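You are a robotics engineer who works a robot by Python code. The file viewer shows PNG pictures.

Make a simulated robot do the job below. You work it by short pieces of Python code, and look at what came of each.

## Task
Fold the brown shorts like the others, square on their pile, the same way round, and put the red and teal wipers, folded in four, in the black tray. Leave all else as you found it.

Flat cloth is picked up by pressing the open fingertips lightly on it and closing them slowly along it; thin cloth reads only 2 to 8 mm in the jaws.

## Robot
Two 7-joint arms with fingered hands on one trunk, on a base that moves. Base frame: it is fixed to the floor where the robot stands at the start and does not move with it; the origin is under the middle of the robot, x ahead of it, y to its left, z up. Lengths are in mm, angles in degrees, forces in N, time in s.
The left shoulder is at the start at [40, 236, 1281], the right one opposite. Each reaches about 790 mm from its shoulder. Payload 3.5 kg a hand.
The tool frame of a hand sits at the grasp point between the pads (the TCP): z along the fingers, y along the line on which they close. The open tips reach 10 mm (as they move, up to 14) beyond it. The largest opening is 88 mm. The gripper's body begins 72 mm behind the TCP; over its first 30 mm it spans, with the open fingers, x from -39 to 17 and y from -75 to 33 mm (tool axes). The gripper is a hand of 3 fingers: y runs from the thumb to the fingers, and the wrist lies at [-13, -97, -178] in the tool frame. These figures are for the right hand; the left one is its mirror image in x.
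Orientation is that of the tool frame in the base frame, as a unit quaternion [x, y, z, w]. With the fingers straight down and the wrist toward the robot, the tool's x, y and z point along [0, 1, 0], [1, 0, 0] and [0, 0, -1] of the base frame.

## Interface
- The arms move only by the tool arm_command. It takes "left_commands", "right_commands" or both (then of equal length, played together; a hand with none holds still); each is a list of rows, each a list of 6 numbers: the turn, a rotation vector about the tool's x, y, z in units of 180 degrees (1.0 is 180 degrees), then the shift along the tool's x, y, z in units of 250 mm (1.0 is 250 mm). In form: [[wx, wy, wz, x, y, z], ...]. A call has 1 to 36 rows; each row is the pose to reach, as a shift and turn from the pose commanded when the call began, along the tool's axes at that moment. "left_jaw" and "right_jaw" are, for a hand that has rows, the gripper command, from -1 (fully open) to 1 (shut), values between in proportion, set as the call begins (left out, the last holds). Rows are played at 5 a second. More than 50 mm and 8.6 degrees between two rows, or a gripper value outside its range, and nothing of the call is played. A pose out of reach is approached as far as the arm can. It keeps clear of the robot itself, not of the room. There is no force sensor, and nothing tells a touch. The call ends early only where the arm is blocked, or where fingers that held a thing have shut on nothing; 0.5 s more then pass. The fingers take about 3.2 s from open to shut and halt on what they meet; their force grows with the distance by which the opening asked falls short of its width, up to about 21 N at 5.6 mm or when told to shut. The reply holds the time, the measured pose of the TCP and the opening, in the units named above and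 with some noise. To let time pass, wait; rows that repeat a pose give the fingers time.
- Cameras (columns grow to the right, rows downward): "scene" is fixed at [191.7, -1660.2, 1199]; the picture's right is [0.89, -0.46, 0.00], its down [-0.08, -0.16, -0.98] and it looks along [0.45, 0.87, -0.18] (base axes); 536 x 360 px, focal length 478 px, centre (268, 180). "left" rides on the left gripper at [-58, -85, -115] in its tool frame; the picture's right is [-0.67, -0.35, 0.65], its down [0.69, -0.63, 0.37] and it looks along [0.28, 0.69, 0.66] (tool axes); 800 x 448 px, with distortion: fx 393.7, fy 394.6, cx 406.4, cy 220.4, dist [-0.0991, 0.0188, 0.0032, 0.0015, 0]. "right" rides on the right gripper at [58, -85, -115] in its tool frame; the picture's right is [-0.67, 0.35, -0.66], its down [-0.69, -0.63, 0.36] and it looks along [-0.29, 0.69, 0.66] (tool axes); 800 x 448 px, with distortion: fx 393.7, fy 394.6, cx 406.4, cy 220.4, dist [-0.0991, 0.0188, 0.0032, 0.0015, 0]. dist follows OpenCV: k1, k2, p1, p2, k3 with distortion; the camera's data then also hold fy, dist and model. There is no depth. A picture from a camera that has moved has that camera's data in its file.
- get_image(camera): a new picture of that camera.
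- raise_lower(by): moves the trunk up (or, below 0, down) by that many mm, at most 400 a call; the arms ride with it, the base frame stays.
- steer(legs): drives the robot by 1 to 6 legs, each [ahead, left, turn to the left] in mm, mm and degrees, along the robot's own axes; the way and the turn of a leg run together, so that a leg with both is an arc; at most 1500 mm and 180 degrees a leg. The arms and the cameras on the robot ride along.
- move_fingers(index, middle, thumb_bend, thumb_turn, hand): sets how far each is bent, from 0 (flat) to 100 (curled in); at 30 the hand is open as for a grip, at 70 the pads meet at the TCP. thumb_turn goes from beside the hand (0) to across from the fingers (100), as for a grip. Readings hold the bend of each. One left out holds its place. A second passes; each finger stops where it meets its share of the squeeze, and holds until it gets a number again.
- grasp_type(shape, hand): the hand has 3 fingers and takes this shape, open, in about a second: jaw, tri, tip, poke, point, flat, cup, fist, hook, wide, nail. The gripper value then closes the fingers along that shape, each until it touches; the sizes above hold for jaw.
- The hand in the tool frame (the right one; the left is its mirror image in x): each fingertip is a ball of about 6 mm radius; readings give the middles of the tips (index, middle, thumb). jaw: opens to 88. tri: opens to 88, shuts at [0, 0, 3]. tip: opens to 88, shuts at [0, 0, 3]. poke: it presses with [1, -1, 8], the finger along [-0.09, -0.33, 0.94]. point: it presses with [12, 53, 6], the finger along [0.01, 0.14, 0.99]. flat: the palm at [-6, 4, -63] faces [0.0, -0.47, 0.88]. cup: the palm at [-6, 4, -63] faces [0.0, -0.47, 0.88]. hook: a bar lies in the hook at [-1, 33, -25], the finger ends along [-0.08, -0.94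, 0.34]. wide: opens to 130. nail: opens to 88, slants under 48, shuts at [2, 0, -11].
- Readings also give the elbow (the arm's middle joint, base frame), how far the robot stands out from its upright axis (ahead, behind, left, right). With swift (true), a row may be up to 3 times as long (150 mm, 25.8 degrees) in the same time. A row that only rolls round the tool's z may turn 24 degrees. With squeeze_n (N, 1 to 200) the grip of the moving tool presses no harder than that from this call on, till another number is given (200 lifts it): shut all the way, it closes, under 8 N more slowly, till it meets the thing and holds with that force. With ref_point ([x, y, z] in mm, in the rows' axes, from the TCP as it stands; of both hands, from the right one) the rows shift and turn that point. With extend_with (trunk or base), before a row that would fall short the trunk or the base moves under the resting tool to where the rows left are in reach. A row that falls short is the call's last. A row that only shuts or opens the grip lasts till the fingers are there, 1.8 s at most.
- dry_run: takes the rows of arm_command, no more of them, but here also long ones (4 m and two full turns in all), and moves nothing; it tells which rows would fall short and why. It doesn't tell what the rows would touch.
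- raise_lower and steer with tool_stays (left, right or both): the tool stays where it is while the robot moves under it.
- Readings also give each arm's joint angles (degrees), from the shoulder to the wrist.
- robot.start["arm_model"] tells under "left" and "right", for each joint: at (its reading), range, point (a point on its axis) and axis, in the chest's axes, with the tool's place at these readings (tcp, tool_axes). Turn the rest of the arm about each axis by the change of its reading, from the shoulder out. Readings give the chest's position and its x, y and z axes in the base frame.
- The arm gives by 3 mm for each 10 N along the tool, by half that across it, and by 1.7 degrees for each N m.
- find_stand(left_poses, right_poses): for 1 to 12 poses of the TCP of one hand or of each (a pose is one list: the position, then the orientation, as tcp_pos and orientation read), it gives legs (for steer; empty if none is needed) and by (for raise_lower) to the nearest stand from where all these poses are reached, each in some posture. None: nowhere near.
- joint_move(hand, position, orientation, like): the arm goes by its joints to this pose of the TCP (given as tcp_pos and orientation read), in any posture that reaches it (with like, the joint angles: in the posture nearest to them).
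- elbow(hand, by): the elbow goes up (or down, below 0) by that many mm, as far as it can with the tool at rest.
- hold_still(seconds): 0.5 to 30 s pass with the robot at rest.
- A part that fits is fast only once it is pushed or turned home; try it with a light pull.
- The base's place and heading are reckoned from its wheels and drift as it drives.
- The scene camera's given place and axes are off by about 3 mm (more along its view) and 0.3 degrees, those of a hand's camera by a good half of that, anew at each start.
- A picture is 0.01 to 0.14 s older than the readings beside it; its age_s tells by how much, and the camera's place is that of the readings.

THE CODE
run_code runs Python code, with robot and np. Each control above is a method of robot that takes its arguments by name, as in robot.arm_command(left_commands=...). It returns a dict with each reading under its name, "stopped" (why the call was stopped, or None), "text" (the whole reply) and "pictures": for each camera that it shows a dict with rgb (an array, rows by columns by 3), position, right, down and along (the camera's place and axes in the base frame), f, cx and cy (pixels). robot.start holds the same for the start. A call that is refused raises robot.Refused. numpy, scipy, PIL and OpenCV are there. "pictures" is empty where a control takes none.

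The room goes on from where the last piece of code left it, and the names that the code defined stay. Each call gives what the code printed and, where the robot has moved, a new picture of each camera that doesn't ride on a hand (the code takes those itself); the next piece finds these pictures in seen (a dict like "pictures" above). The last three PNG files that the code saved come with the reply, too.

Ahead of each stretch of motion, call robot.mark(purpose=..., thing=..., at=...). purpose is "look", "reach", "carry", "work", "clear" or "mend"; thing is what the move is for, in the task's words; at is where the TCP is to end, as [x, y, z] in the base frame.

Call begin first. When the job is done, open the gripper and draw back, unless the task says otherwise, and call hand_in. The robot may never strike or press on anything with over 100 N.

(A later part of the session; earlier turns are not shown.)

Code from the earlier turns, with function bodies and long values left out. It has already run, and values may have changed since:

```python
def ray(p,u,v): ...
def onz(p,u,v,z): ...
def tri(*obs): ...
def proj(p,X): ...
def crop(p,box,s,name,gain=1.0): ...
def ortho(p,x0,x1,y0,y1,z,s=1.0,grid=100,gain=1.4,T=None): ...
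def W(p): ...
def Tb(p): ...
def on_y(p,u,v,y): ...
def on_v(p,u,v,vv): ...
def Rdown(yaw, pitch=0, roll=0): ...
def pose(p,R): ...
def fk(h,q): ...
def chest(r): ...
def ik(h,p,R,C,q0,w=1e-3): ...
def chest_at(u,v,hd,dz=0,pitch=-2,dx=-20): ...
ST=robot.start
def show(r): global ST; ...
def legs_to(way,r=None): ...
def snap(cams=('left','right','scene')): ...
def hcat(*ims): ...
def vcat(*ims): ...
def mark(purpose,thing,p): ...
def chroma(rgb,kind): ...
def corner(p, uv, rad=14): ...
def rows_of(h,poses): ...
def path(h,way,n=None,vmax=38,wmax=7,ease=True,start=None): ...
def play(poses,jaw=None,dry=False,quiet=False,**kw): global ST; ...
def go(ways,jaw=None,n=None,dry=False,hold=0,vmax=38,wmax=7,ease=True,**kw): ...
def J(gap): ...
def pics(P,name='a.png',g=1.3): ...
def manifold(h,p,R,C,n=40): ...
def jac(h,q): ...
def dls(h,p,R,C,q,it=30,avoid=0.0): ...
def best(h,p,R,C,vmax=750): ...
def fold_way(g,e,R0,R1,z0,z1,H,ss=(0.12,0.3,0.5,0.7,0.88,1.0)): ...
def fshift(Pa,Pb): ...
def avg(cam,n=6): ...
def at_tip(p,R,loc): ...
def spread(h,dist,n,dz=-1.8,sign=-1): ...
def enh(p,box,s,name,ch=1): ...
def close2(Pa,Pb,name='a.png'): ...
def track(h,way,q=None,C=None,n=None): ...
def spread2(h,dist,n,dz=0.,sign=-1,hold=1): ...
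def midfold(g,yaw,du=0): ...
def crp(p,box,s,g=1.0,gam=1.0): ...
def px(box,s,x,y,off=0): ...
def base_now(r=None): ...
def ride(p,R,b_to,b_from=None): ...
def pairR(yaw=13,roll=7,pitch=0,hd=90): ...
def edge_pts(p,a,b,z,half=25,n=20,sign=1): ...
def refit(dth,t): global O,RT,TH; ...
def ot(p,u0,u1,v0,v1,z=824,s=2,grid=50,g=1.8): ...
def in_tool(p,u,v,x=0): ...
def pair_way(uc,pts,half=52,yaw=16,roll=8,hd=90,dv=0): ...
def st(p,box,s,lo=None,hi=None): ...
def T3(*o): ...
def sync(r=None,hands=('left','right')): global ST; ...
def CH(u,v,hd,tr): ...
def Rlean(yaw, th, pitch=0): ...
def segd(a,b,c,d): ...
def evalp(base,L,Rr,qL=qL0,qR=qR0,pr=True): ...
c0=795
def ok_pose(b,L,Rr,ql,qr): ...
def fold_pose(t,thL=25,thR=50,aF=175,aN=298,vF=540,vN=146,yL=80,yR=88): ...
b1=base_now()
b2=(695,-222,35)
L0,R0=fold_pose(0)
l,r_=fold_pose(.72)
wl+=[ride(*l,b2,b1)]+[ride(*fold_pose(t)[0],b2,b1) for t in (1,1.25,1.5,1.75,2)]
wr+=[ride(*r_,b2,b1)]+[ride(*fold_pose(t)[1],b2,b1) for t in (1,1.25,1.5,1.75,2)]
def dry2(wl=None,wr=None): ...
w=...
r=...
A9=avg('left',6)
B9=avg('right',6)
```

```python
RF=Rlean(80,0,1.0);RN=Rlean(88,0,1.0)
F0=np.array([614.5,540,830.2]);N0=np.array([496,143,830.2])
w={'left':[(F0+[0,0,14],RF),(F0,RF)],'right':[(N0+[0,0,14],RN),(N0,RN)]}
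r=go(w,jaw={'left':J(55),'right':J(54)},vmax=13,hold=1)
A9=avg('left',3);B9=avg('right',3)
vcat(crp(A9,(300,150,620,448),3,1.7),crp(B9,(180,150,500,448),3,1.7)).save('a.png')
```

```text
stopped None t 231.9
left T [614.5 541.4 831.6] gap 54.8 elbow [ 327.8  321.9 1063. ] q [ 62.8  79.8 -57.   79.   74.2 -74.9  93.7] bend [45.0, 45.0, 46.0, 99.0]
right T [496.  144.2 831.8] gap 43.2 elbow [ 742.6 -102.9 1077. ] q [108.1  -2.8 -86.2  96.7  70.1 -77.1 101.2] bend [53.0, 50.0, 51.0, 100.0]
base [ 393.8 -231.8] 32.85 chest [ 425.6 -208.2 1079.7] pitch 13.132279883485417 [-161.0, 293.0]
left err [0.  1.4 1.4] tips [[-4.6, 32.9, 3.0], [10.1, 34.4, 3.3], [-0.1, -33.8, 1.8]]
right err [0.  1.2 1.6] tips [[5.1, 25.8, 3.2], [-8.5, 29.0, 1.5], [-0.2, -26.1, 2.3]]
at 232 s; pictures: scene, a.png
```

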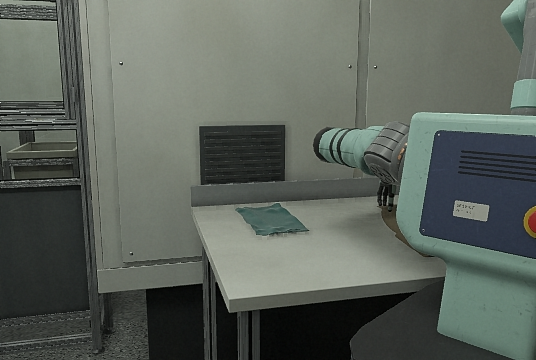

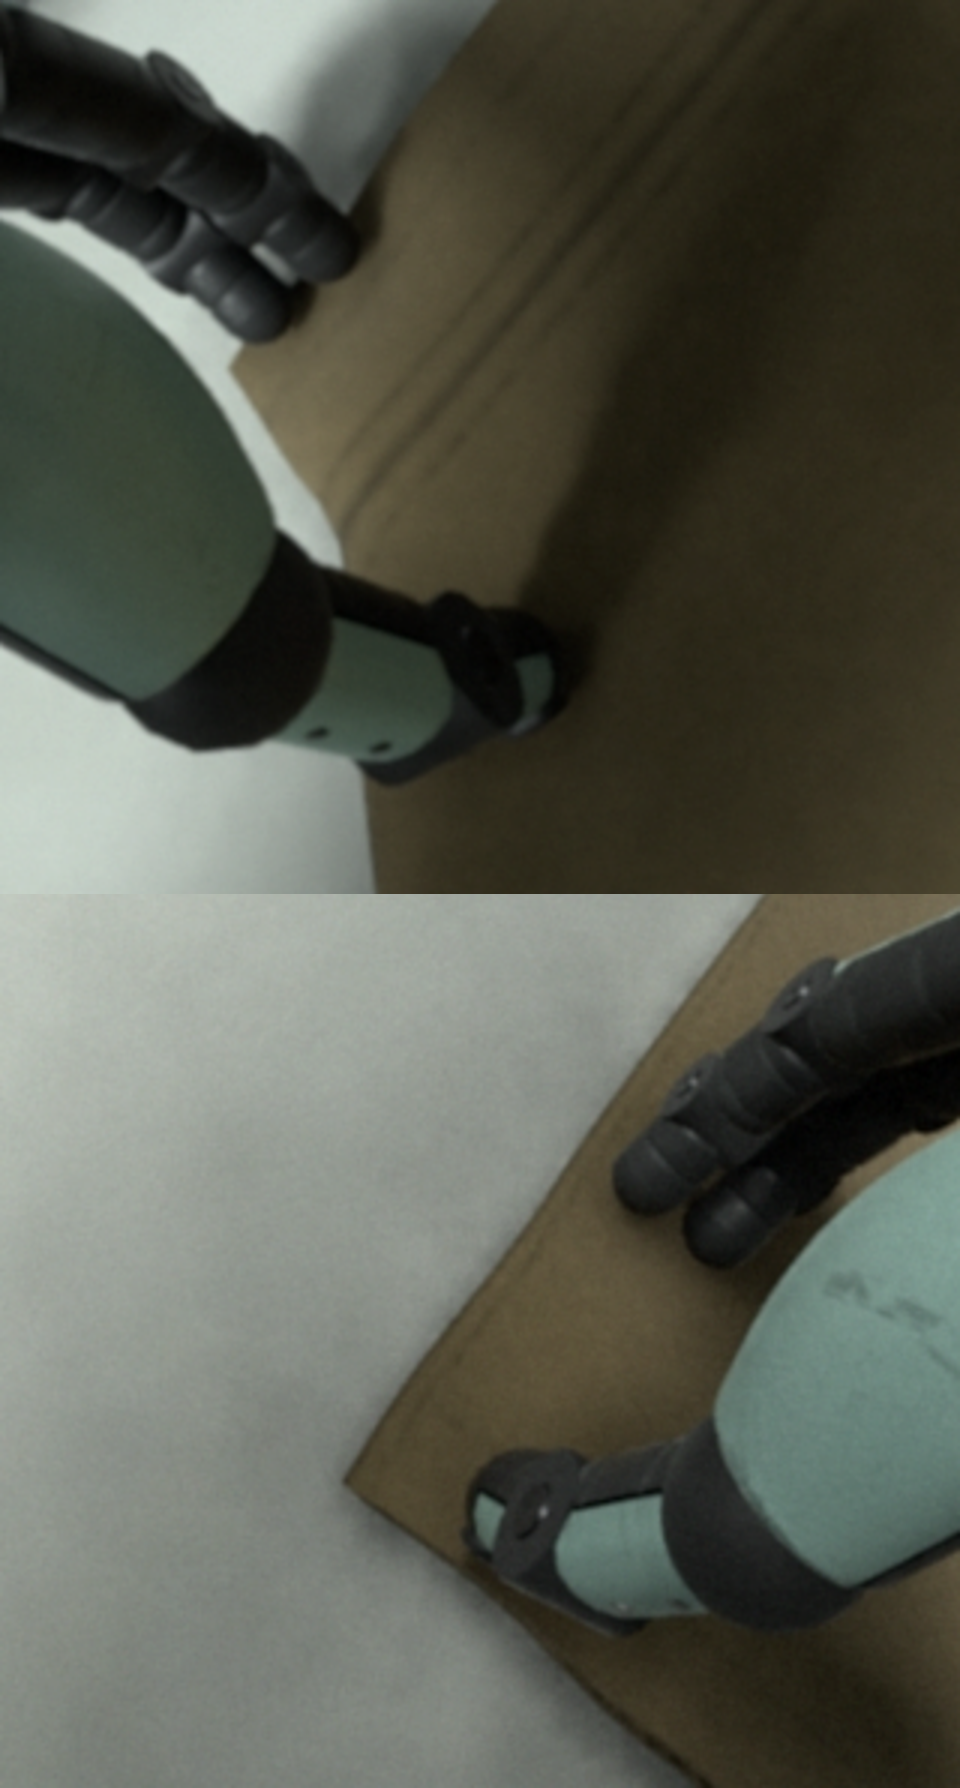

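```python
F1=F0+[-4.5,-26,0];N1=N0+[0.7,20,0]
n=11
pl=[(W(F0+(F1-F0)*min(1,(i+1)/10)),RF) for i in range(n+3)]
pr=[(W(N0+(N1-N0)*min(1,(i+1)/8)),RN) for i in range(n+3)]
r=play({'left':pl,'right':pr},jaw={'left':1,'right':1},squeeze_n=14)
A9=avg('left',3);B9=avg('right',3)
vcat(crp(A9,(300,150,620,448),3,1.7),crp(B9,(180,150,500,448),3,1.7)).save('a.png')
```

```text
stopped None t 235.3
left T [609.8 515.4 832.5] gap 0.0 elbow [ 314.6  321.1 1070. ] q [ 61.3  82.5 -57.2  87.   73.8 -77.7 100.3] bend [70.0, 71.0, 67.0, 100.0]
right T [496.9 164.2 830.8] gap 8.6 elbow [ 733.8  -99.6 1073. ] q [107.7  -4.7 -85.8  91.3  69.9 -74.7  97.1] bend [70.0, 69.0, 66.0, 100.0]
base [ 393.8 -231.8] 32.85 chest [ 425.2 -208.4 1080.5] pitch 13.055807034180889 [-161.0, 293.0]
left err [-0.2  1.4  2.3] tips [[-5.5, 2.9, 4.1], [9.1, 1.5, 3.0], [-1.0, -10.8, 2.6]]
right err [0.2 1.2 0.6] tips [[4.9, 6.7, 2.1], [-8.4, 8.6, 2.1], [0.8, -6.2, 0.6]]
at 235 s; pictures: scene, a.png
```

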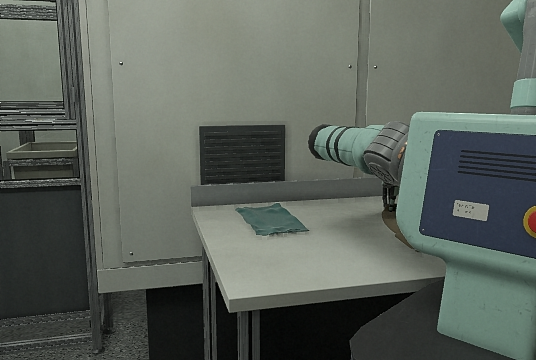

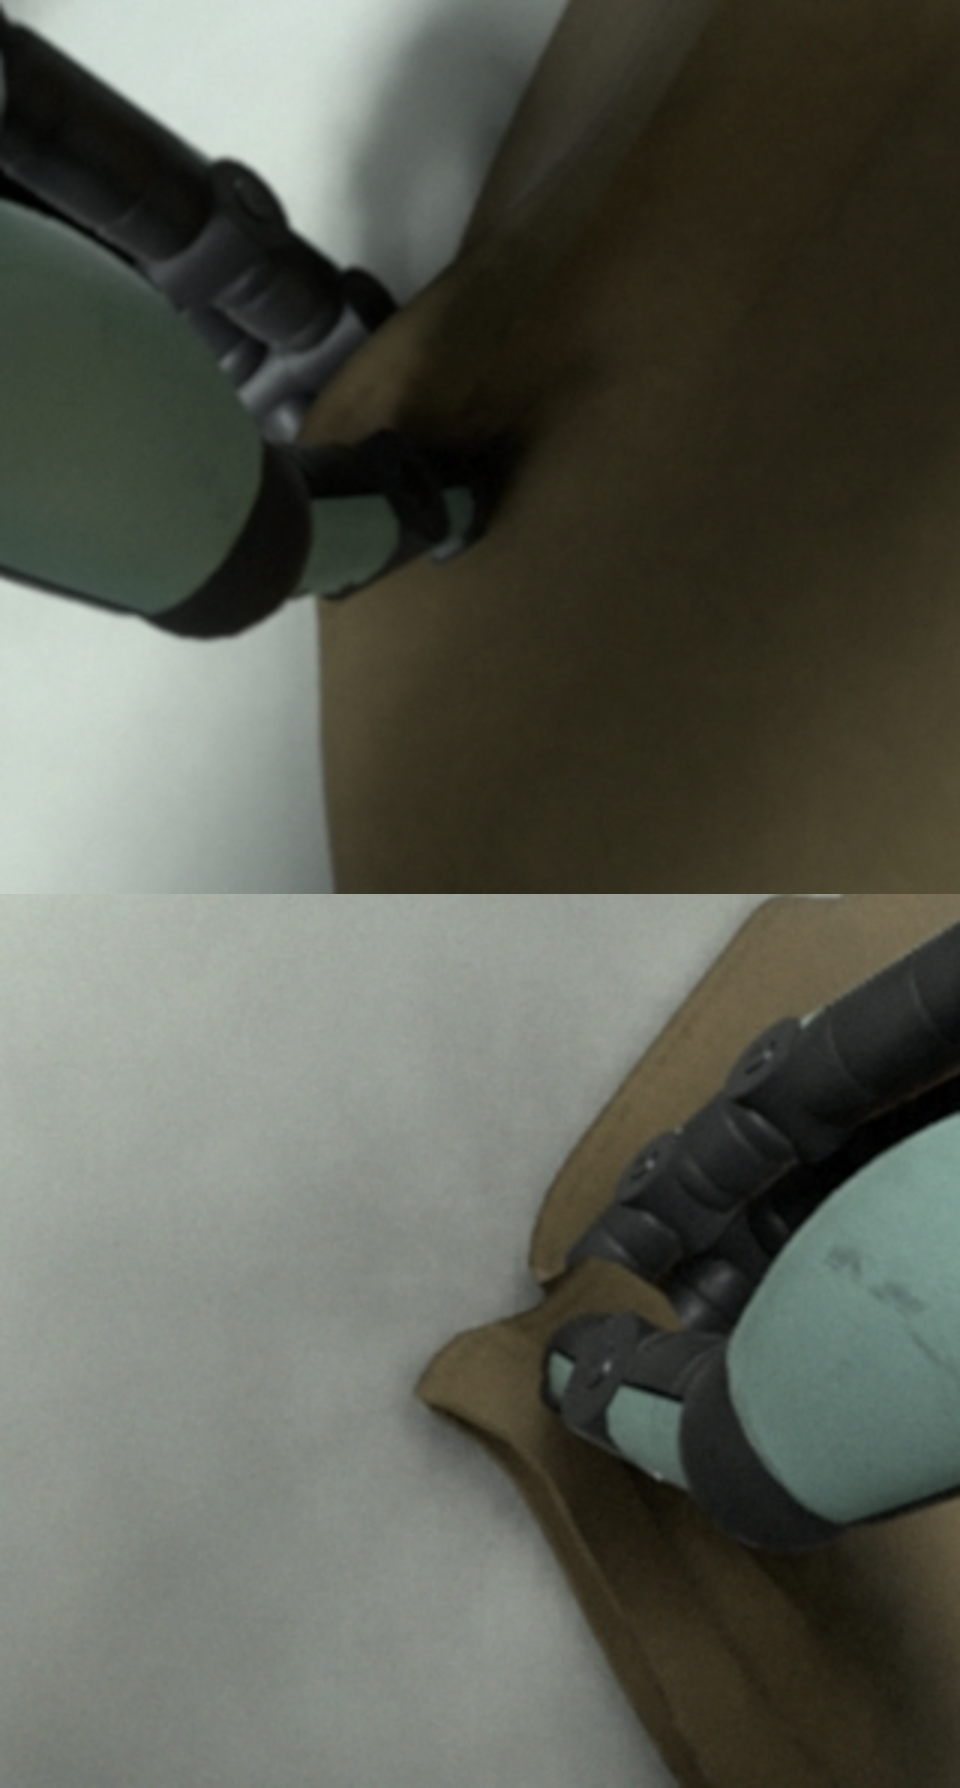

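```python
def fold_pose(t,thL=25,thR=50,aF=185,aN=298,vF=514,vN=163,yL=80,yR=88,up=8):
    def one(a,v):
        h=1-abs(1-t);return np.array((c0+a*(t-1),v,830.2+max(a*h+up*min(1,t*6),22*min(1,t))))
    sL=np.interp(t,[0,1,2],[0,thL*0.5,thL]);sR=np.interp(t,[0,1,2],[0,thR*0.8,thR])
    return (one(aF,vF),Rlean(yL,sL,1)),(one(aN,vN),Rlean(yR,sR,1))
def fway(ts,**k):
    P=[fold_pose(t,**k) for t in ts];return {'left':[p[0] for p in P],'right':[p[1] for p in P]}
mark('work','brown shorts',fold_pose(2)[1][0])
w=fway([0.08,0.18,0.3])
w['left'].insert(0,(F1+[1,0,7],RF));w['right'].insert(0,(N1+[1,0,10],RN))
r=go(w,vmax=18)
A9=avg('left',3);B9=avg('right',3)
pics({'left':A9,'right':B9},'c.png',1.6)
```

```text
stopped None t 238.0
left T [666.1 516.3 893.5] gap 0.0 elbow [ 372.7  322.3 1076. ] q [ 74.2  74.1 -56.4  77.2  81.1 -93.8  97.3] bend [70.0, 71.0, 67.0, 100.0]
right T [587.4 165.  926.5] gap 7.3 elbow [ 815.7 -157.8 1115. ] q [108.9  15.9 -76.   96.6  86.9 -64.4  78.2] bend [70.0, 70.0, 68.0, 100.0]
base [ 393.8 -231.8] 32.85 chest [ 427.  -206.4 1079.2] pitch 13.261749822914767 [-161.0, 293.0]
left err [ 0.6  2.3 -0.2] tips [[-6.2, 2.5, 2.8], [9.3, 2.2, 4.3], [-1.0, -10.8, 2.6]]
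right err [ 1.   2.  -1.1] tips [[4.0, 7.4, 1.3], [-9.7, 6.2, 1.7], [1.3, -5.5, 1.0]]
at 238 s; pictures: scene, c.png
```

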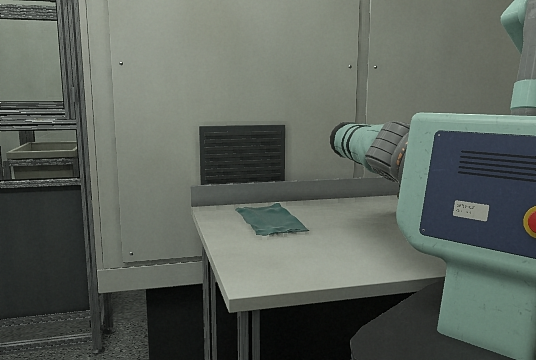

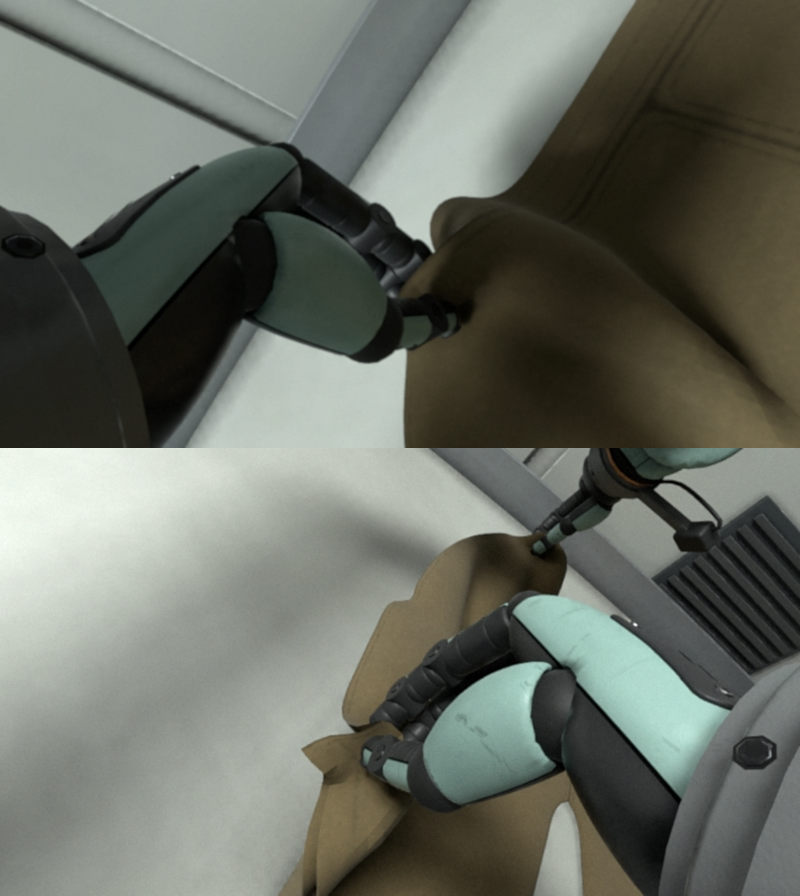

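```python
print('junction',Tb(onz(A9,655,108,825)),'crotch',Tb(onz(B9,567,352,824)))
r=go(fway([0.5,0.72]),vmax=24)
A9=avg('left',3);B9=avg('right',3)
pics({'left':A9,'right':B9},'c.png',1.6)
hcat(ot(A9,650,1150,50,650,825,1.4,50,1.6),ot(B9,650,1150,50,650,825,1.4,50,1.6)).save('a.png')
```

```text
junction [789.9 527.5 825. ] crotch [789.6 287.6 824. ]
stopped None t 241.5
left T [743.2 516.  970.8] gap 0.0 elbow [ 483.8  290.8 1103. ] q [  92.4   56.   -57.4   49.2   81.4 -106.1   87.7] bend [70.0, 71.0, 67.0, 100.0]
right T [ 711.2  165.5 1051.8] gap 7.3 elbow [ 856.6 -210.4 1129. ] q [106.5  28.1 -59.5  79.5 122.8 -71.6  48.4] bend [70.0, 71.0, 68.0, 100.0]
base [ 393.8 -231.8] 32.85 chest [ 427.9 -206.5 1079.2] pitch 13.308846864990992 [-161.0, 293.0]
left err [-0.   2.  -0.6] tips [[-6.2, 2.5, 2.8], [9.3, 2.2, 4.3], [-1.0, -10.8, 2.6]]
right err [-0.3  2.5 -1. ] tips [[4.0, 7.4, 1.3], [-9.7, 6.2, 1.7], [1.3, -5.5, 1.0]]
at 242 s; pictures: scene, c.png, a.png
```

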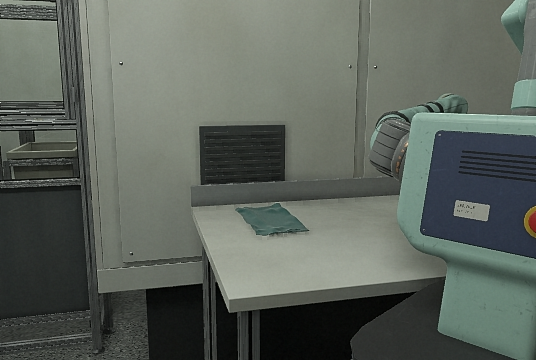

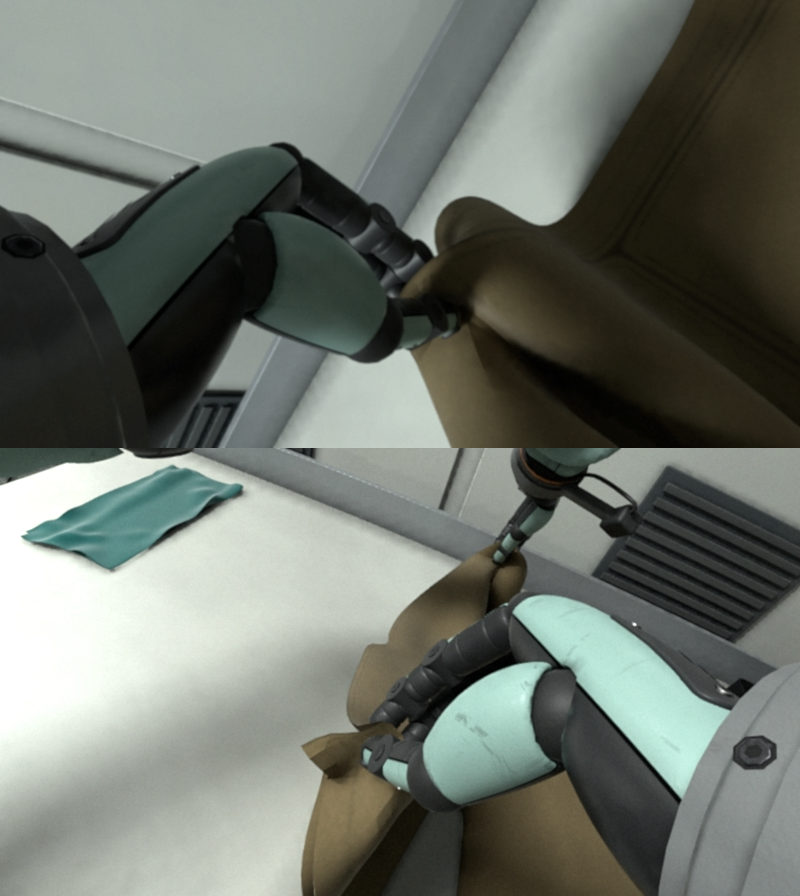

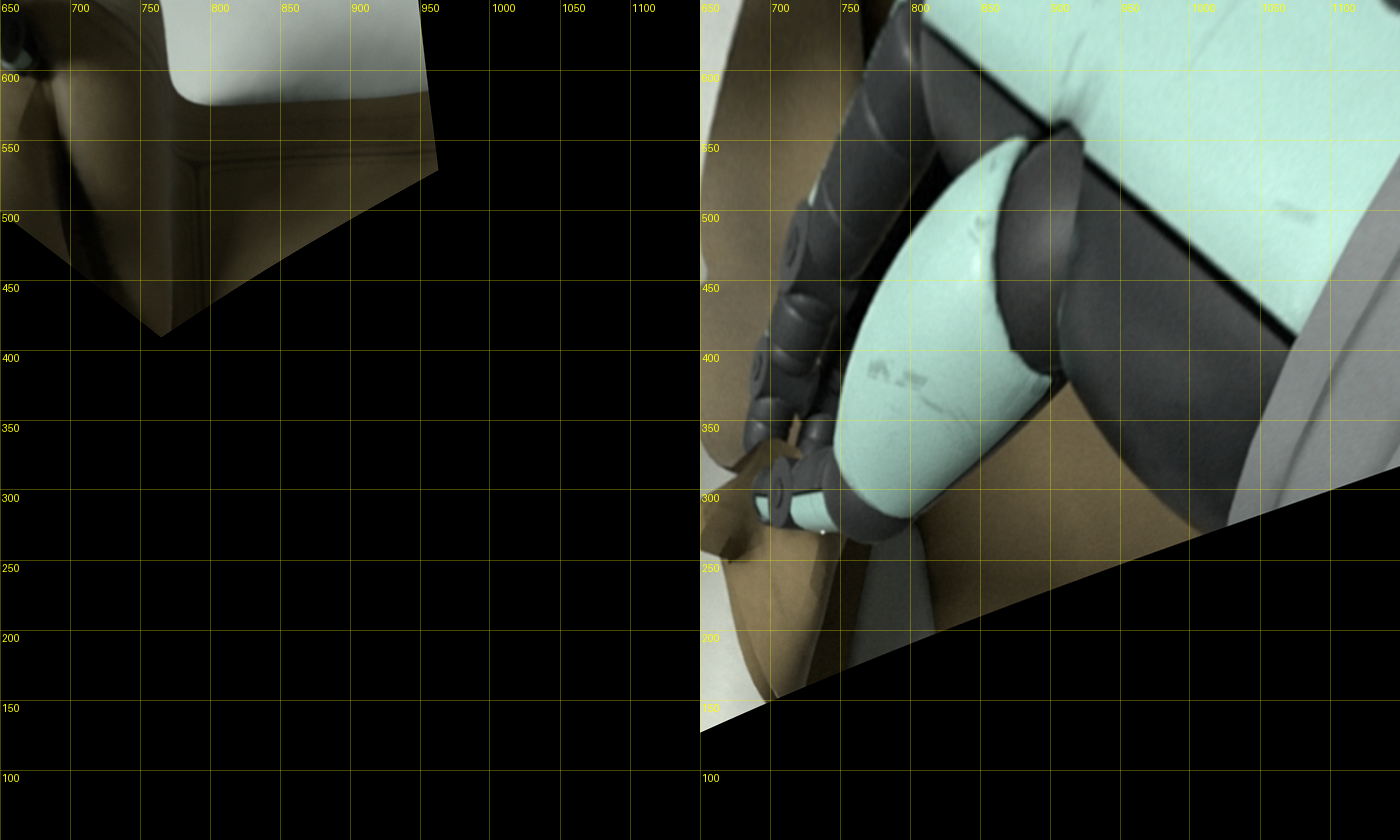

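```python
def fold2(t,thL=52,thR=62,aF=170,aN=290,vF=514,vN=163,pL=10,zL=878,zR=868,c=792):
    (pl,_),(pr,_)=fold_pose(t)
    if t>1:
        s=t-1
        pl=np.array([c+aF*s,vF,np.interp(s,[0,0.8,1],[1015,890,zL])]);pr=np.array([c+aN*s,vN,np.interp(s,[0,0.88,1],[1132,885,zR])])
    elif t==1: pl=np.array([c,vF,1015]);pr=np.array([c,vN,1132])
    sL=np.interp(t,[0.72,1.2,2],[9,thL*0.85,thL]);sR=np.interp(t,[0.72,1.2,2],[28.8,thR*0.95,thR])
    return (pl,Rlean(80,sL,np.interp(t,[0.72,1.2],[1,pL]))),(pr,Rlean(88,sR,1))
b1=base_now();ts2=(0.72,0.86,1,1.2,1.4,1.6,1.8,2)
for b in [(700,-225,33,-180),(730,-225,35,-180),(740,-225,40,-180),(760,-225,45,-180)]:
    ql,qr=np.array(ST['left_joint angles']),np.array(ST['right_joint angles']);print(b)
    for t in ts2:
        g,ql,qr,info=ok_pose(b,*fold2(t),ql,qr);print('  ',t,g,info,ql.round(),qr.round())
    dry2([ride(*fold2(t)[0],b[:3],b1) for t in ts2],[ride(*fold2(t)[1],b[:3],b1) for t in ts2])
```

```text
(700, -225, 33, -180)
   0.72 True (104, 201, 126, 116) [ 58. 119. -54. 104.  97. -76.  83.] [130.   5. -69.  92.  99. -57.  97.]
   0.86 True (101, 265, 158, 172) [  60.  108.  -45.  101.   98. -102.   89.] [124.  12. -64.  93. 106. -55.  89.]
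   1 True (98, 322, 194, 222) [  66.   97.  -43.   98.   99. -126.   93.] [119.  17. -59.  92. 114. -55.  82.]
   1.2 True (93, 344, 278, 248) [  70.   84.  -49.   93.   95. -142.   98.] [100.  20. -57.  95. 114. -49.  70.]
   1.4 True (86, 349, 330, 262) [  71.   76.  -51.   86.   90. -143.   98.] [ 90.  22. -56.  91. 120. -53.  56.]
   1.6 True (78, 356, 367, 265) [  73.   67.  -54.   78.   84. -141.   96.] [ 81.  22. -54.  83. 126. -59.  41.]
   1.8 True (66, 366, 384, 260) [  75.   58.  -57.   66.   76. -135.   91.] [ 76.  20. -51.  69. 134. -67.  28.]
   2 True (52, 378, 378, 255) [  79.   49.  -60.   52.   70. -129.   84.] [ 77.  16. -47.  49. 142. -79.  16.]
["right hand would fall short: row 1 (row 1: the arm would meet the robot's body; short by 22.0 mm and 0.0 degrees; another posture of the arm reaches the last pose; with extend_with the robot looks for a place from which the rows are in reach)"]
(730, -225, 35, -180)
   0.72 True (105, 186, 115, 105) [ 57. 121. -55. 105.  97. -72.  80.] [133.   3. -69.  91.  98. -57. 102.]
   0.86 True (103, 249, 143, 157) [ 59. 111. -45. 103.  98. -98.  86.] [127.  11. -65.  94. 103. -54.  96.]
   1 True (100, 305, 174, 206) [  64.   99.  -41.  100.   99. -122.   91.] [121.  16. -60.  94. 109. -53.  89.]
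   1.2 True (96, 342, 257, 233) [  68.   86.  -47.   96.   94. -140.   96.] [102.  21. -60.  98. 108. -45.  77.]
   1.4 True (90, 349, 320, 259) [  70.   77.  -50.   90.   90. -142.   97.] [ 91.  23. -59.  96. 113. -47.  62.]
   1.6 True (82, 356, 362, 268) [  71.   69.  -53.   82.   85. -141.   96.] [ 81.  24. -57.  90. 121. -52.  46.]
   1.8 True (72, 366, 392, 265) [  73.   60.  -55.   72.   77. -137.   92.] [ 75.  23. -53.  78. 129. -60.  31.]
   2 True (60, 378, 394, 260) [  77.   52.  -58.   60.   72. -132.   87.] [ 73.  21. -50.  62. 138. -70.  20.]
["right hand would fall short: row 1, 2 (row 1: the arm would meet the robot's body; short by 43.0 mm and 0.0 degrees; another posture of the arm reaches the last pose; with extend_with the robot looks for a place from which the rows are in reach)"]
(740, -225, 40, -180)
   0.72 True (103, 195, 116, 108) [ 59. 112. -50. 103.  96. -81.  81.] [133.   6. -71.  95.  96. -58. 109.]
   0.86 True (100, 257, 141, 161) [  65.  101.  -45.  100.   96. -106.   87.] [127.  15. -66.  98. 100. -55. 103.]
   1 True (97, 313, 175, 207) [  73.   91.  -46.   97.   97. -126.   91.] [121.  21. -61.  99. 106. -53.  96.]
   1.2 True (93, 344, 255, 231) [  76.   79.  -53.   93.   92. -140.   95.] [102.  27. -62. 104. 101. -42.  86.]
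   1.4 True (87, 349, 315, 258) [  77.   71.  -56.   87.   88. -140.   95.] [ 91.  30. -61. 103. 108. -42.  69.]
   1.6 True (78, 356, 362, 274) [  77.   63.  -58.   78.   83. -138.   94.] [ 81.  32. -59.  97. 117. -46.  51.]
   1.8 True (67, 366, 400, 277) [  79.   54.  -61.   67.   76. -133.   90.] [ 72.  32. -55.  87. 127. -54.  34.]
   2 True (54, 378, 412, 272) [  82.   45.  -64.   54.   70. -128.   84.] [ 69.  29. -51.  73. 136. -64.  22.]
["right hand would fall short: row 1 (row 1: the arm would meet the robot's body; short by 25.0 mm and 1.0 degrees; another posture of the arm reaches the last pose; with extend_with the robot looks for a place from which the rows are in reach)"]
(760, -225, 45, -180)
   0.72 True (101, 196, 114, 108) [ 63. 104. -48. 101.  95. -86.  80.] [134.   8. -72.  96.  94. -60. 116.]
   0.86 True (99, 258, 135, 159) [  71.   94.  -47.   99.   95. -109.   86.] [128.  17. -68. 101.  96. -56. 111.]
   1 True (95, 313, 168, 202) [  78.   86.  -50.   95.   95. -127.   89.] [122.  24. -63. 103. 101. -53. 105.]
   1.2 True (91, 344, 244, 220) [  81.   74.  -57.   91.   90. -138.   92.] [104.  31. -64. 110.  92. -40.  98.]
   1.4 True (85, 349, 303, 251) [  81.   66.  -60.   85.   86. -138.   93.] [ 93.  37. -65. 110.  98. -37.  80.]
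   1.6 True (76, 356, 353, 272) [  81.   58.  -62.   76.   81. -135.   91.] [ 82.  40. -63. 105. 110. -37.  57.]
   1.8 True (65, 366, 400, 286) [  83.   49.  -65.   65.   74. -130.   87.] [ 72.  40. -58.  96. 123. -44.  37.]
   2 True (50, 378, 426, 285) [  86.   40.  -68.   50.   69. -124.   81.] [ 66.  38. -53.  84. 134. -54.  23.]
['every row is in reach']
at 242 s; pictures: scene
```

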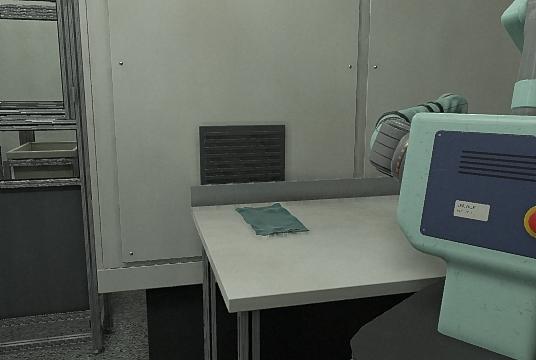

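```python
for b in [(660,-225,34,-180),(690,-225,39,-180),(715,-225,43,-180)]:
    ql,qr=np.array(ST['left_joint angles']),np.array(ST['right_joint angles']);print(b)
    for t in ts2:
        g,ql,qr,info=ok_pose(b,*fold2(t),ql,qr)
        if t in(0.72,2): print('  ',t,g,info,ql.round(),qr.round())
    dry2([ride(*fold2(t)[0],b[:3],b1) for t in ts2],[ride(*fold2(t)[1],b[:3],b1) for t in ts2])
```

```text
(660, -225, 34, -180)
   0.72 True (101, 235, 151, 144) [ 62. 108. -50. 101.  96. -88.  89.] [126.  11. -69.  95. 100. -57.  93.]
   2 False (25, 378, 364, 255) [  89.   34.  -68.   25.   64. -112.   71.] [ 81.  14. -44.  34. 147. -88.  11.]
['every row is in reach']
(690, -225, 39, -180)
   0.72 True (101, 229, 139, 135) [ 64. 104. -49. 101.  95. -91.  87.] [129.  12. -71.  98.  97. -58. 103.]
   2 True (29, 378, 402, 269) [  90.   32.  -70.   29.   65. -113.   72.] [ 72.  26. -47.  59. 142. -75.  18.]
['every row is in reach']
(715, -225, 43, -180)
   0.72 True (100, 223, 130, 128) [ 66. 100. -48. 100.  94. -93.  86.] [130.  13. -72. 100.  95. -59. 110.]
   2 True (32, 378, 420, 279) [  90.   31.  -71.   32.   66. -114.   73.] [ 67.  34. -48.  72. 139. -66.  20.]
['every row is in reach']
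at 242 s; pictures: scene
```

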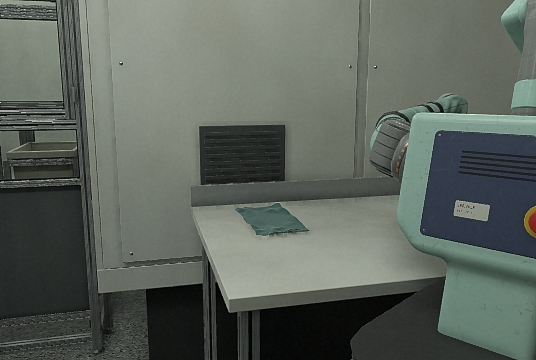

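```python
r=robot.steer(legs=legs_to([(715,-222,42)]),tool_stays='both');print(r['text'][:300]);sync(r);show(r)
A10=avg('left',3);B10=avg('right',3)
pics({'left':A10,'right':B10},'c.png',1.6)
hcat(ot(A10,650,1150,50,750,825,1.4,50,1.6),ot(B10,650,1150,50,750,825,1.4,50,1.6)).save('a.png')
```

```text
clock: 249.2
left_tcp_pos: [1332.2, -515.8, 970.5]
left_orientation: [0.19, 0.979, 0.009, -0.076]
left_finger_gap: 0.0
left_shape: jaw
left_bend: [70.0, 71.0, 67.0, 100.0]
left_fingertips: [[-6.2, 2.5, 2.8], [9.3, 2.2, 4.3], [-1.0, -10.8, 2.6]]
left_joint angles: [68.1, 102.7, -52.1, 101.4, 95.2, -9
stopped None t 249.2
left T [739.9 514.4 970.5] gap 0.0 elbow [ 484.7  276.7 1153. ] q [ 68.1 102.7 -52.1 101.4  95.2 -90.8  86. ] bend [70.0, 71.0, 67.0, 100.0]
right T [ 709.3  164.8 1051.8] gap 2.7 elbow [1057.   -71.5 1212. ] q [128.9  11.6 -69.6  99.6  94.5 -61.4 109.9] bend [69.0, 71.0, 69.0, 100.0]
base [ 711.4 -226.8] 41.949999999999996 chest [ 742.  -191.8 1079.5] pitch 13.20289134446041 [-161.0, 293.0]
at 250 s; pictures: scene, c.png, a.png
```

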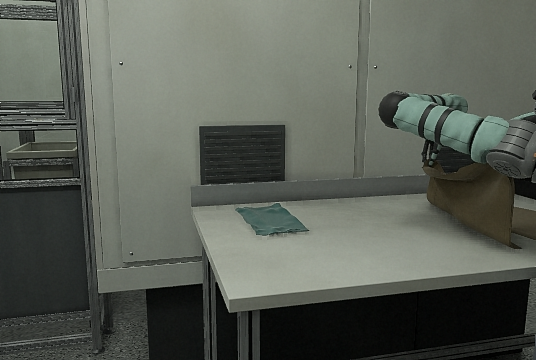

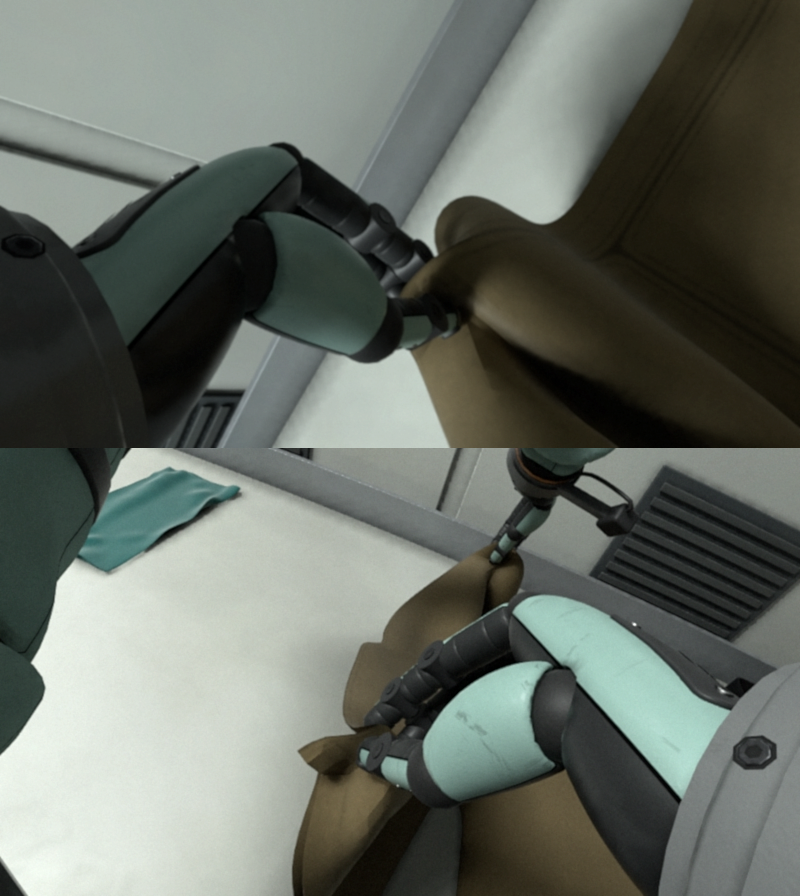

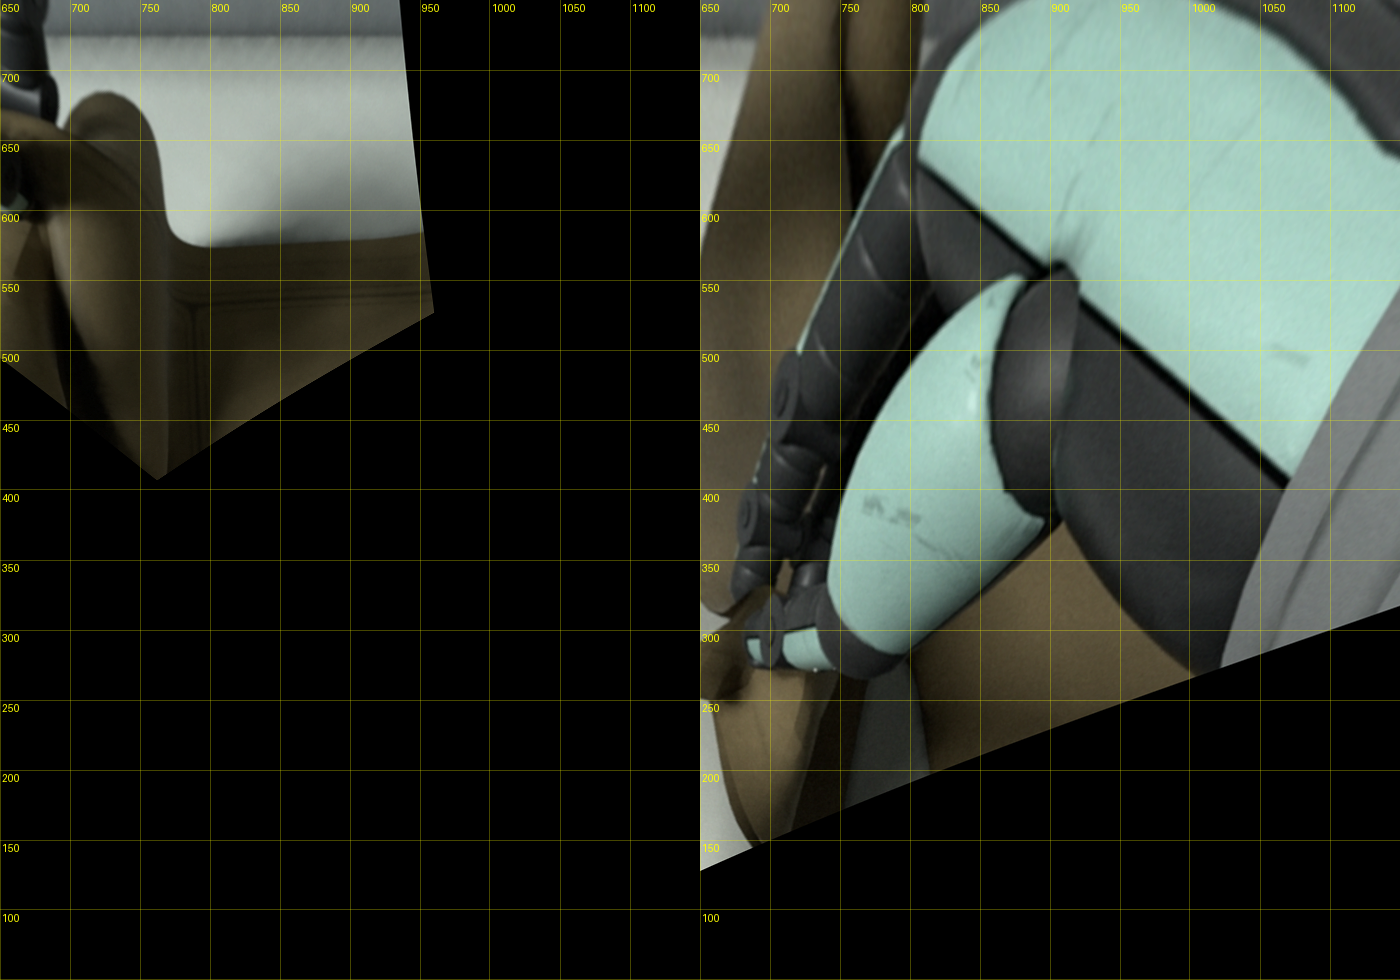

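```python
def FP(u,z,th,pt=1,v=514): return (np.array([u,v,z],float),Rlean(80,th,pt))
def NP(u,z,th,pt=1,v=164): return (np.array([u,v,z],float),Rlean(88,th,pt))
w={'left':[FP(760,994,22,4),FP(783,1003,36,8)],'right':[NP(752,1092,40),NP(795,1112,52)]}
if go(w,dry=True): r=go(w,vmax=22,wmax=5,quiet=True);show(r)
A10=avg('left',3);B10=avg('right',3);S=avg('scene',6)
pics({'left':A10,'right':B10},'c.png',1.6)
crp(S,(400,110,536,280),6,1.8).save('a.png')
```

```text
['every row is in reach']
stopped None t 251.8
left T [ 783.1  514.2 1002.9] gap 0.0 elbow [ 574.9  314.3 1125. ] q [  82.9   83.5  -58.2   95.1   95.6 -131.8   94. ] bend [70.0, 71.0, 67.0, 100.0]
right T [ 795.7  163.7 1112.2] gap 2.7 elbow [1154.9 -118.1 1152. ] q [111.2  26.7 -59.5 104.9 101.2 -50.6  96.2] bend [70.0, 71.0, 69.0, 100.0]
base [ 711.4 -226.8] 41.949999999999996 chest [ 743.2 -191.9 1079.5] pitch 13.244090786018836 [-161.0, 293.0]
at 253 s; pictures: scene, c.png, a.png
```

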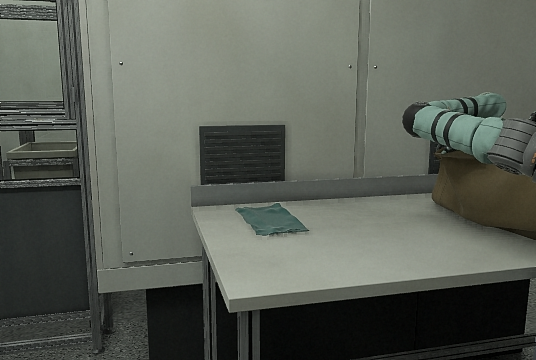

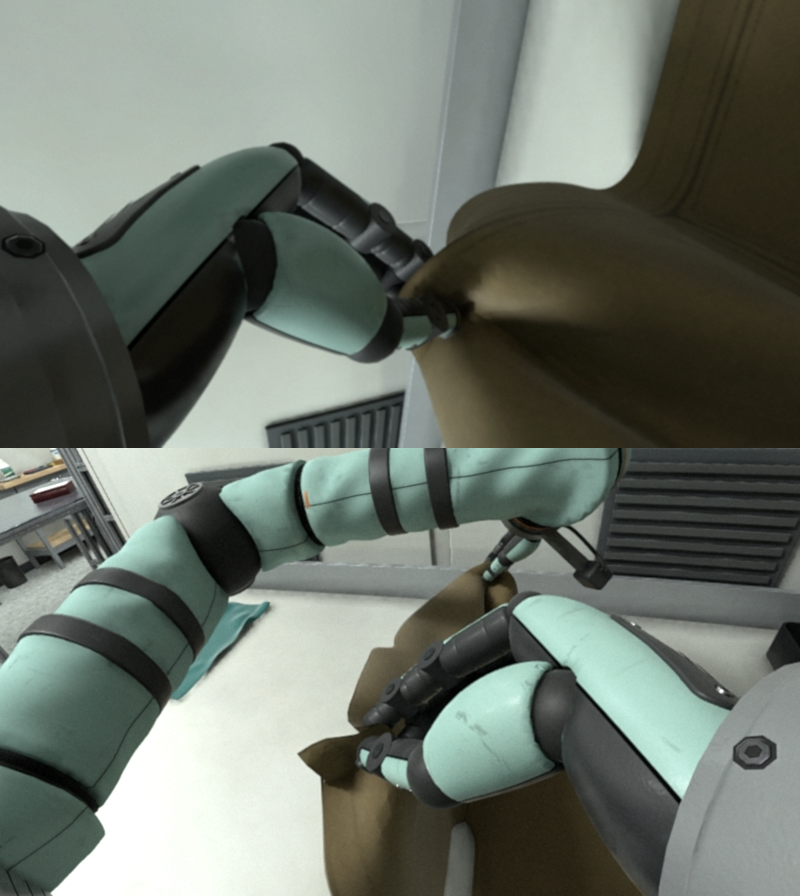

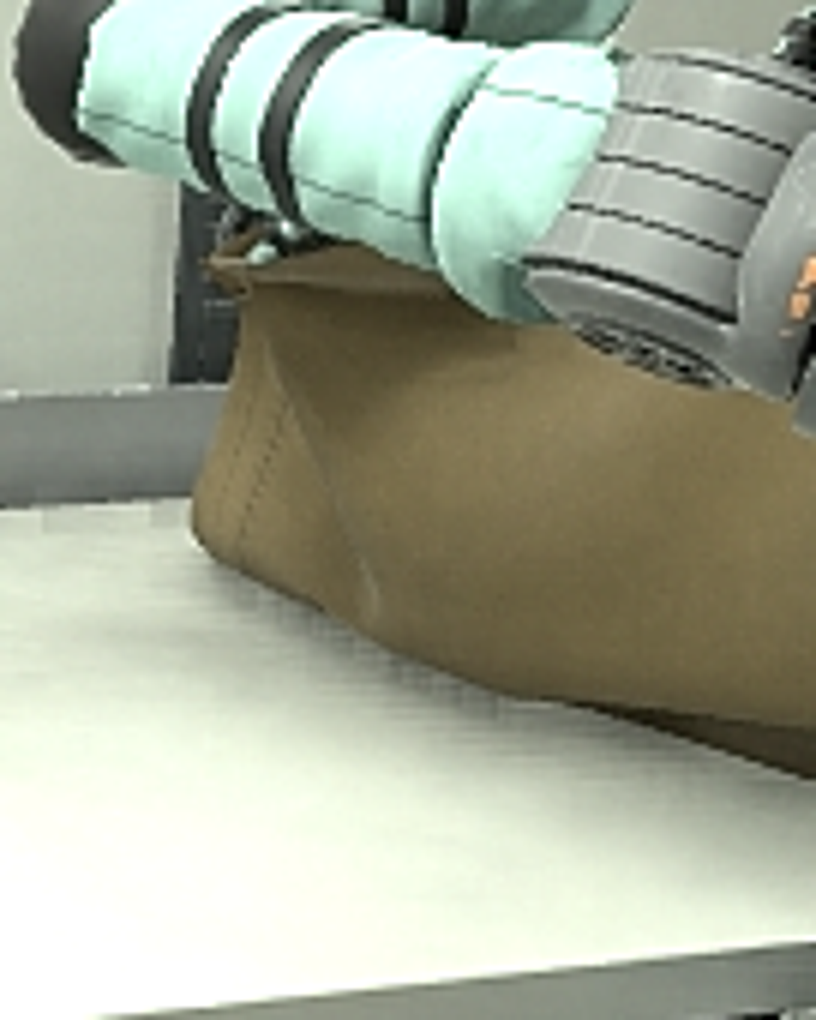

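```python
hcat(ot(A10,700,1000,350,750,826,2,50,3.0),ot(B10,650,1000,100,400,835,2.6,50,2.4)).save('a.png')
crp(B10,(280,280,680,448),3,2.4).save('b.png')
print(Tb(A10['position']),Tb(B10['position']))
```

```text
[ 875.4  404.9 1062.4] [ 846.6   78.5 1229.6]
at 253 s; pictures: a.png, b.png
```

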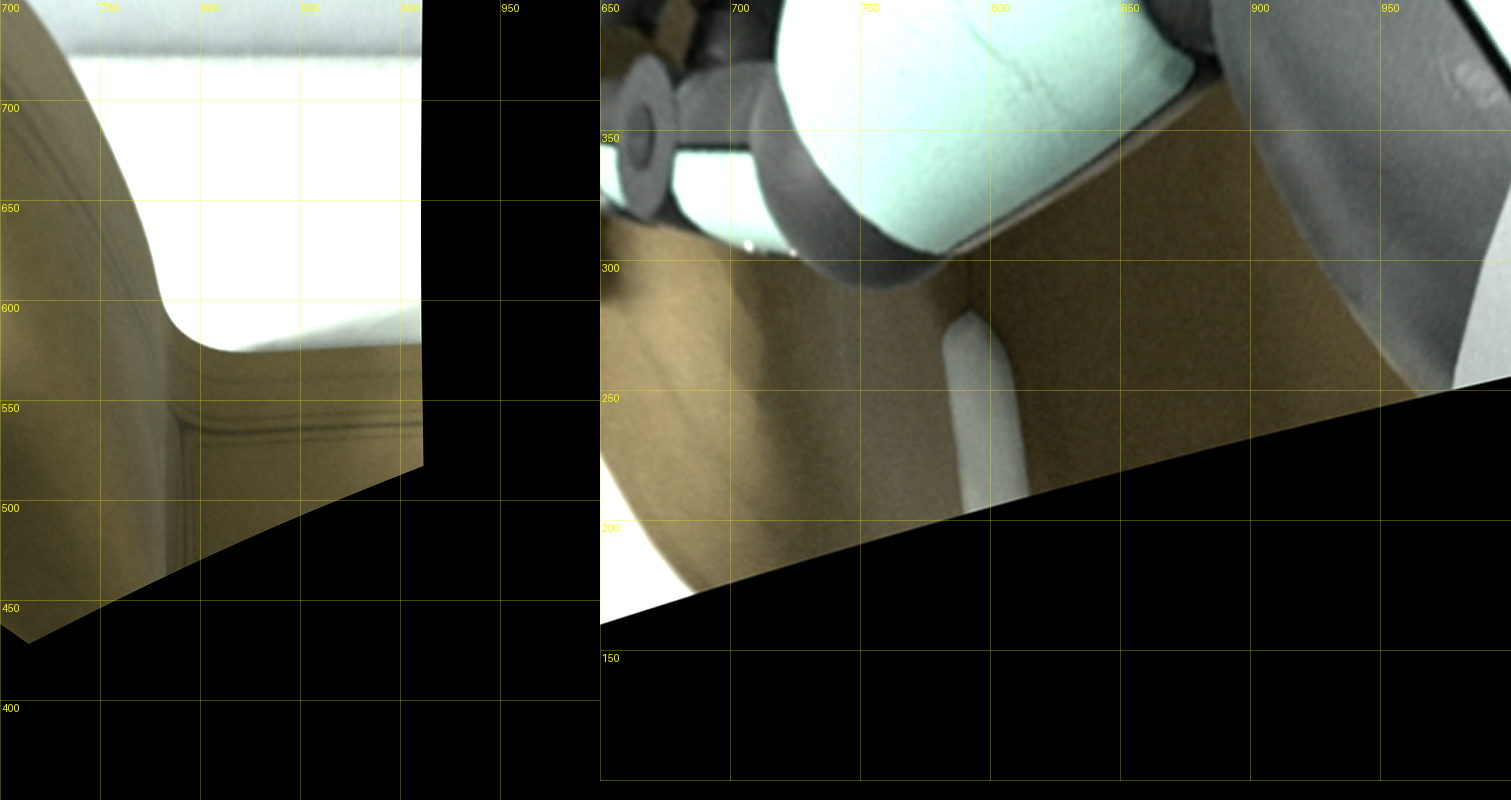

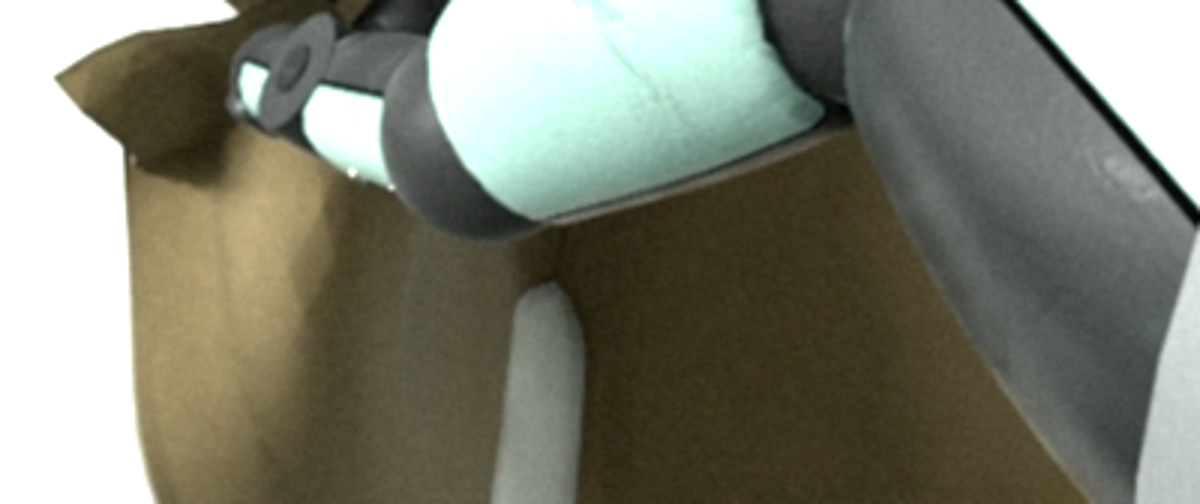

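```python
w={'left':[FP(796,1001,41,9),FP(803,997,43,9),FP(824,982,47,10),FP(858,950,51,10,515)],
   'right':[NP(810,1094,56),NP(821,1075,58),NP(851,1060,60),NP(905,1007,62)]}
if go(w,dry=True): r=go(w,vmax=18,wmax=5,quiet=True);show(r)
A10=avg('left',3);B10=avg('right',3);S=avg('scene',6)
pics({'left':A10,'right':B10},'c.png',2.0)
crp(S,(400,110,536,280),6,1.8).save('a.png')
hcat(ot(A10,700,1000,350,750,826,2,50,3.0),ot(B10,700,1050,100,400,830,2.6,50,2.4)).save('b.png')
```

```text
['every row is in reach']
stopped None t 256.3
left T [857.8 515.5 949.6] gap 0.0 elbow [ 678.4  318.  1084. ] q [  85.8   62.5  -66.5   77.6   88.8 -140.6   94. ] bend [70.0, 71.0, 67.0, 100.0]
right T [ 905.6  163.9 1007. ] gap 2.7 elbow [1202.6 -183.6 1021. ] q [ 83.9  34.  -56.5 104.5 109.3 -44.9  66. ] bend [70.0, 71.0, 69.0, 100.0]
base [ 711.4 -226.8] 41.949999999999996 chest [ 743.8 -192.1 1079.5] pitch 13.25586333484075 [-161.0, 293.0]
at 256 s; pictures: scene, c.png, a.png, b.png
```

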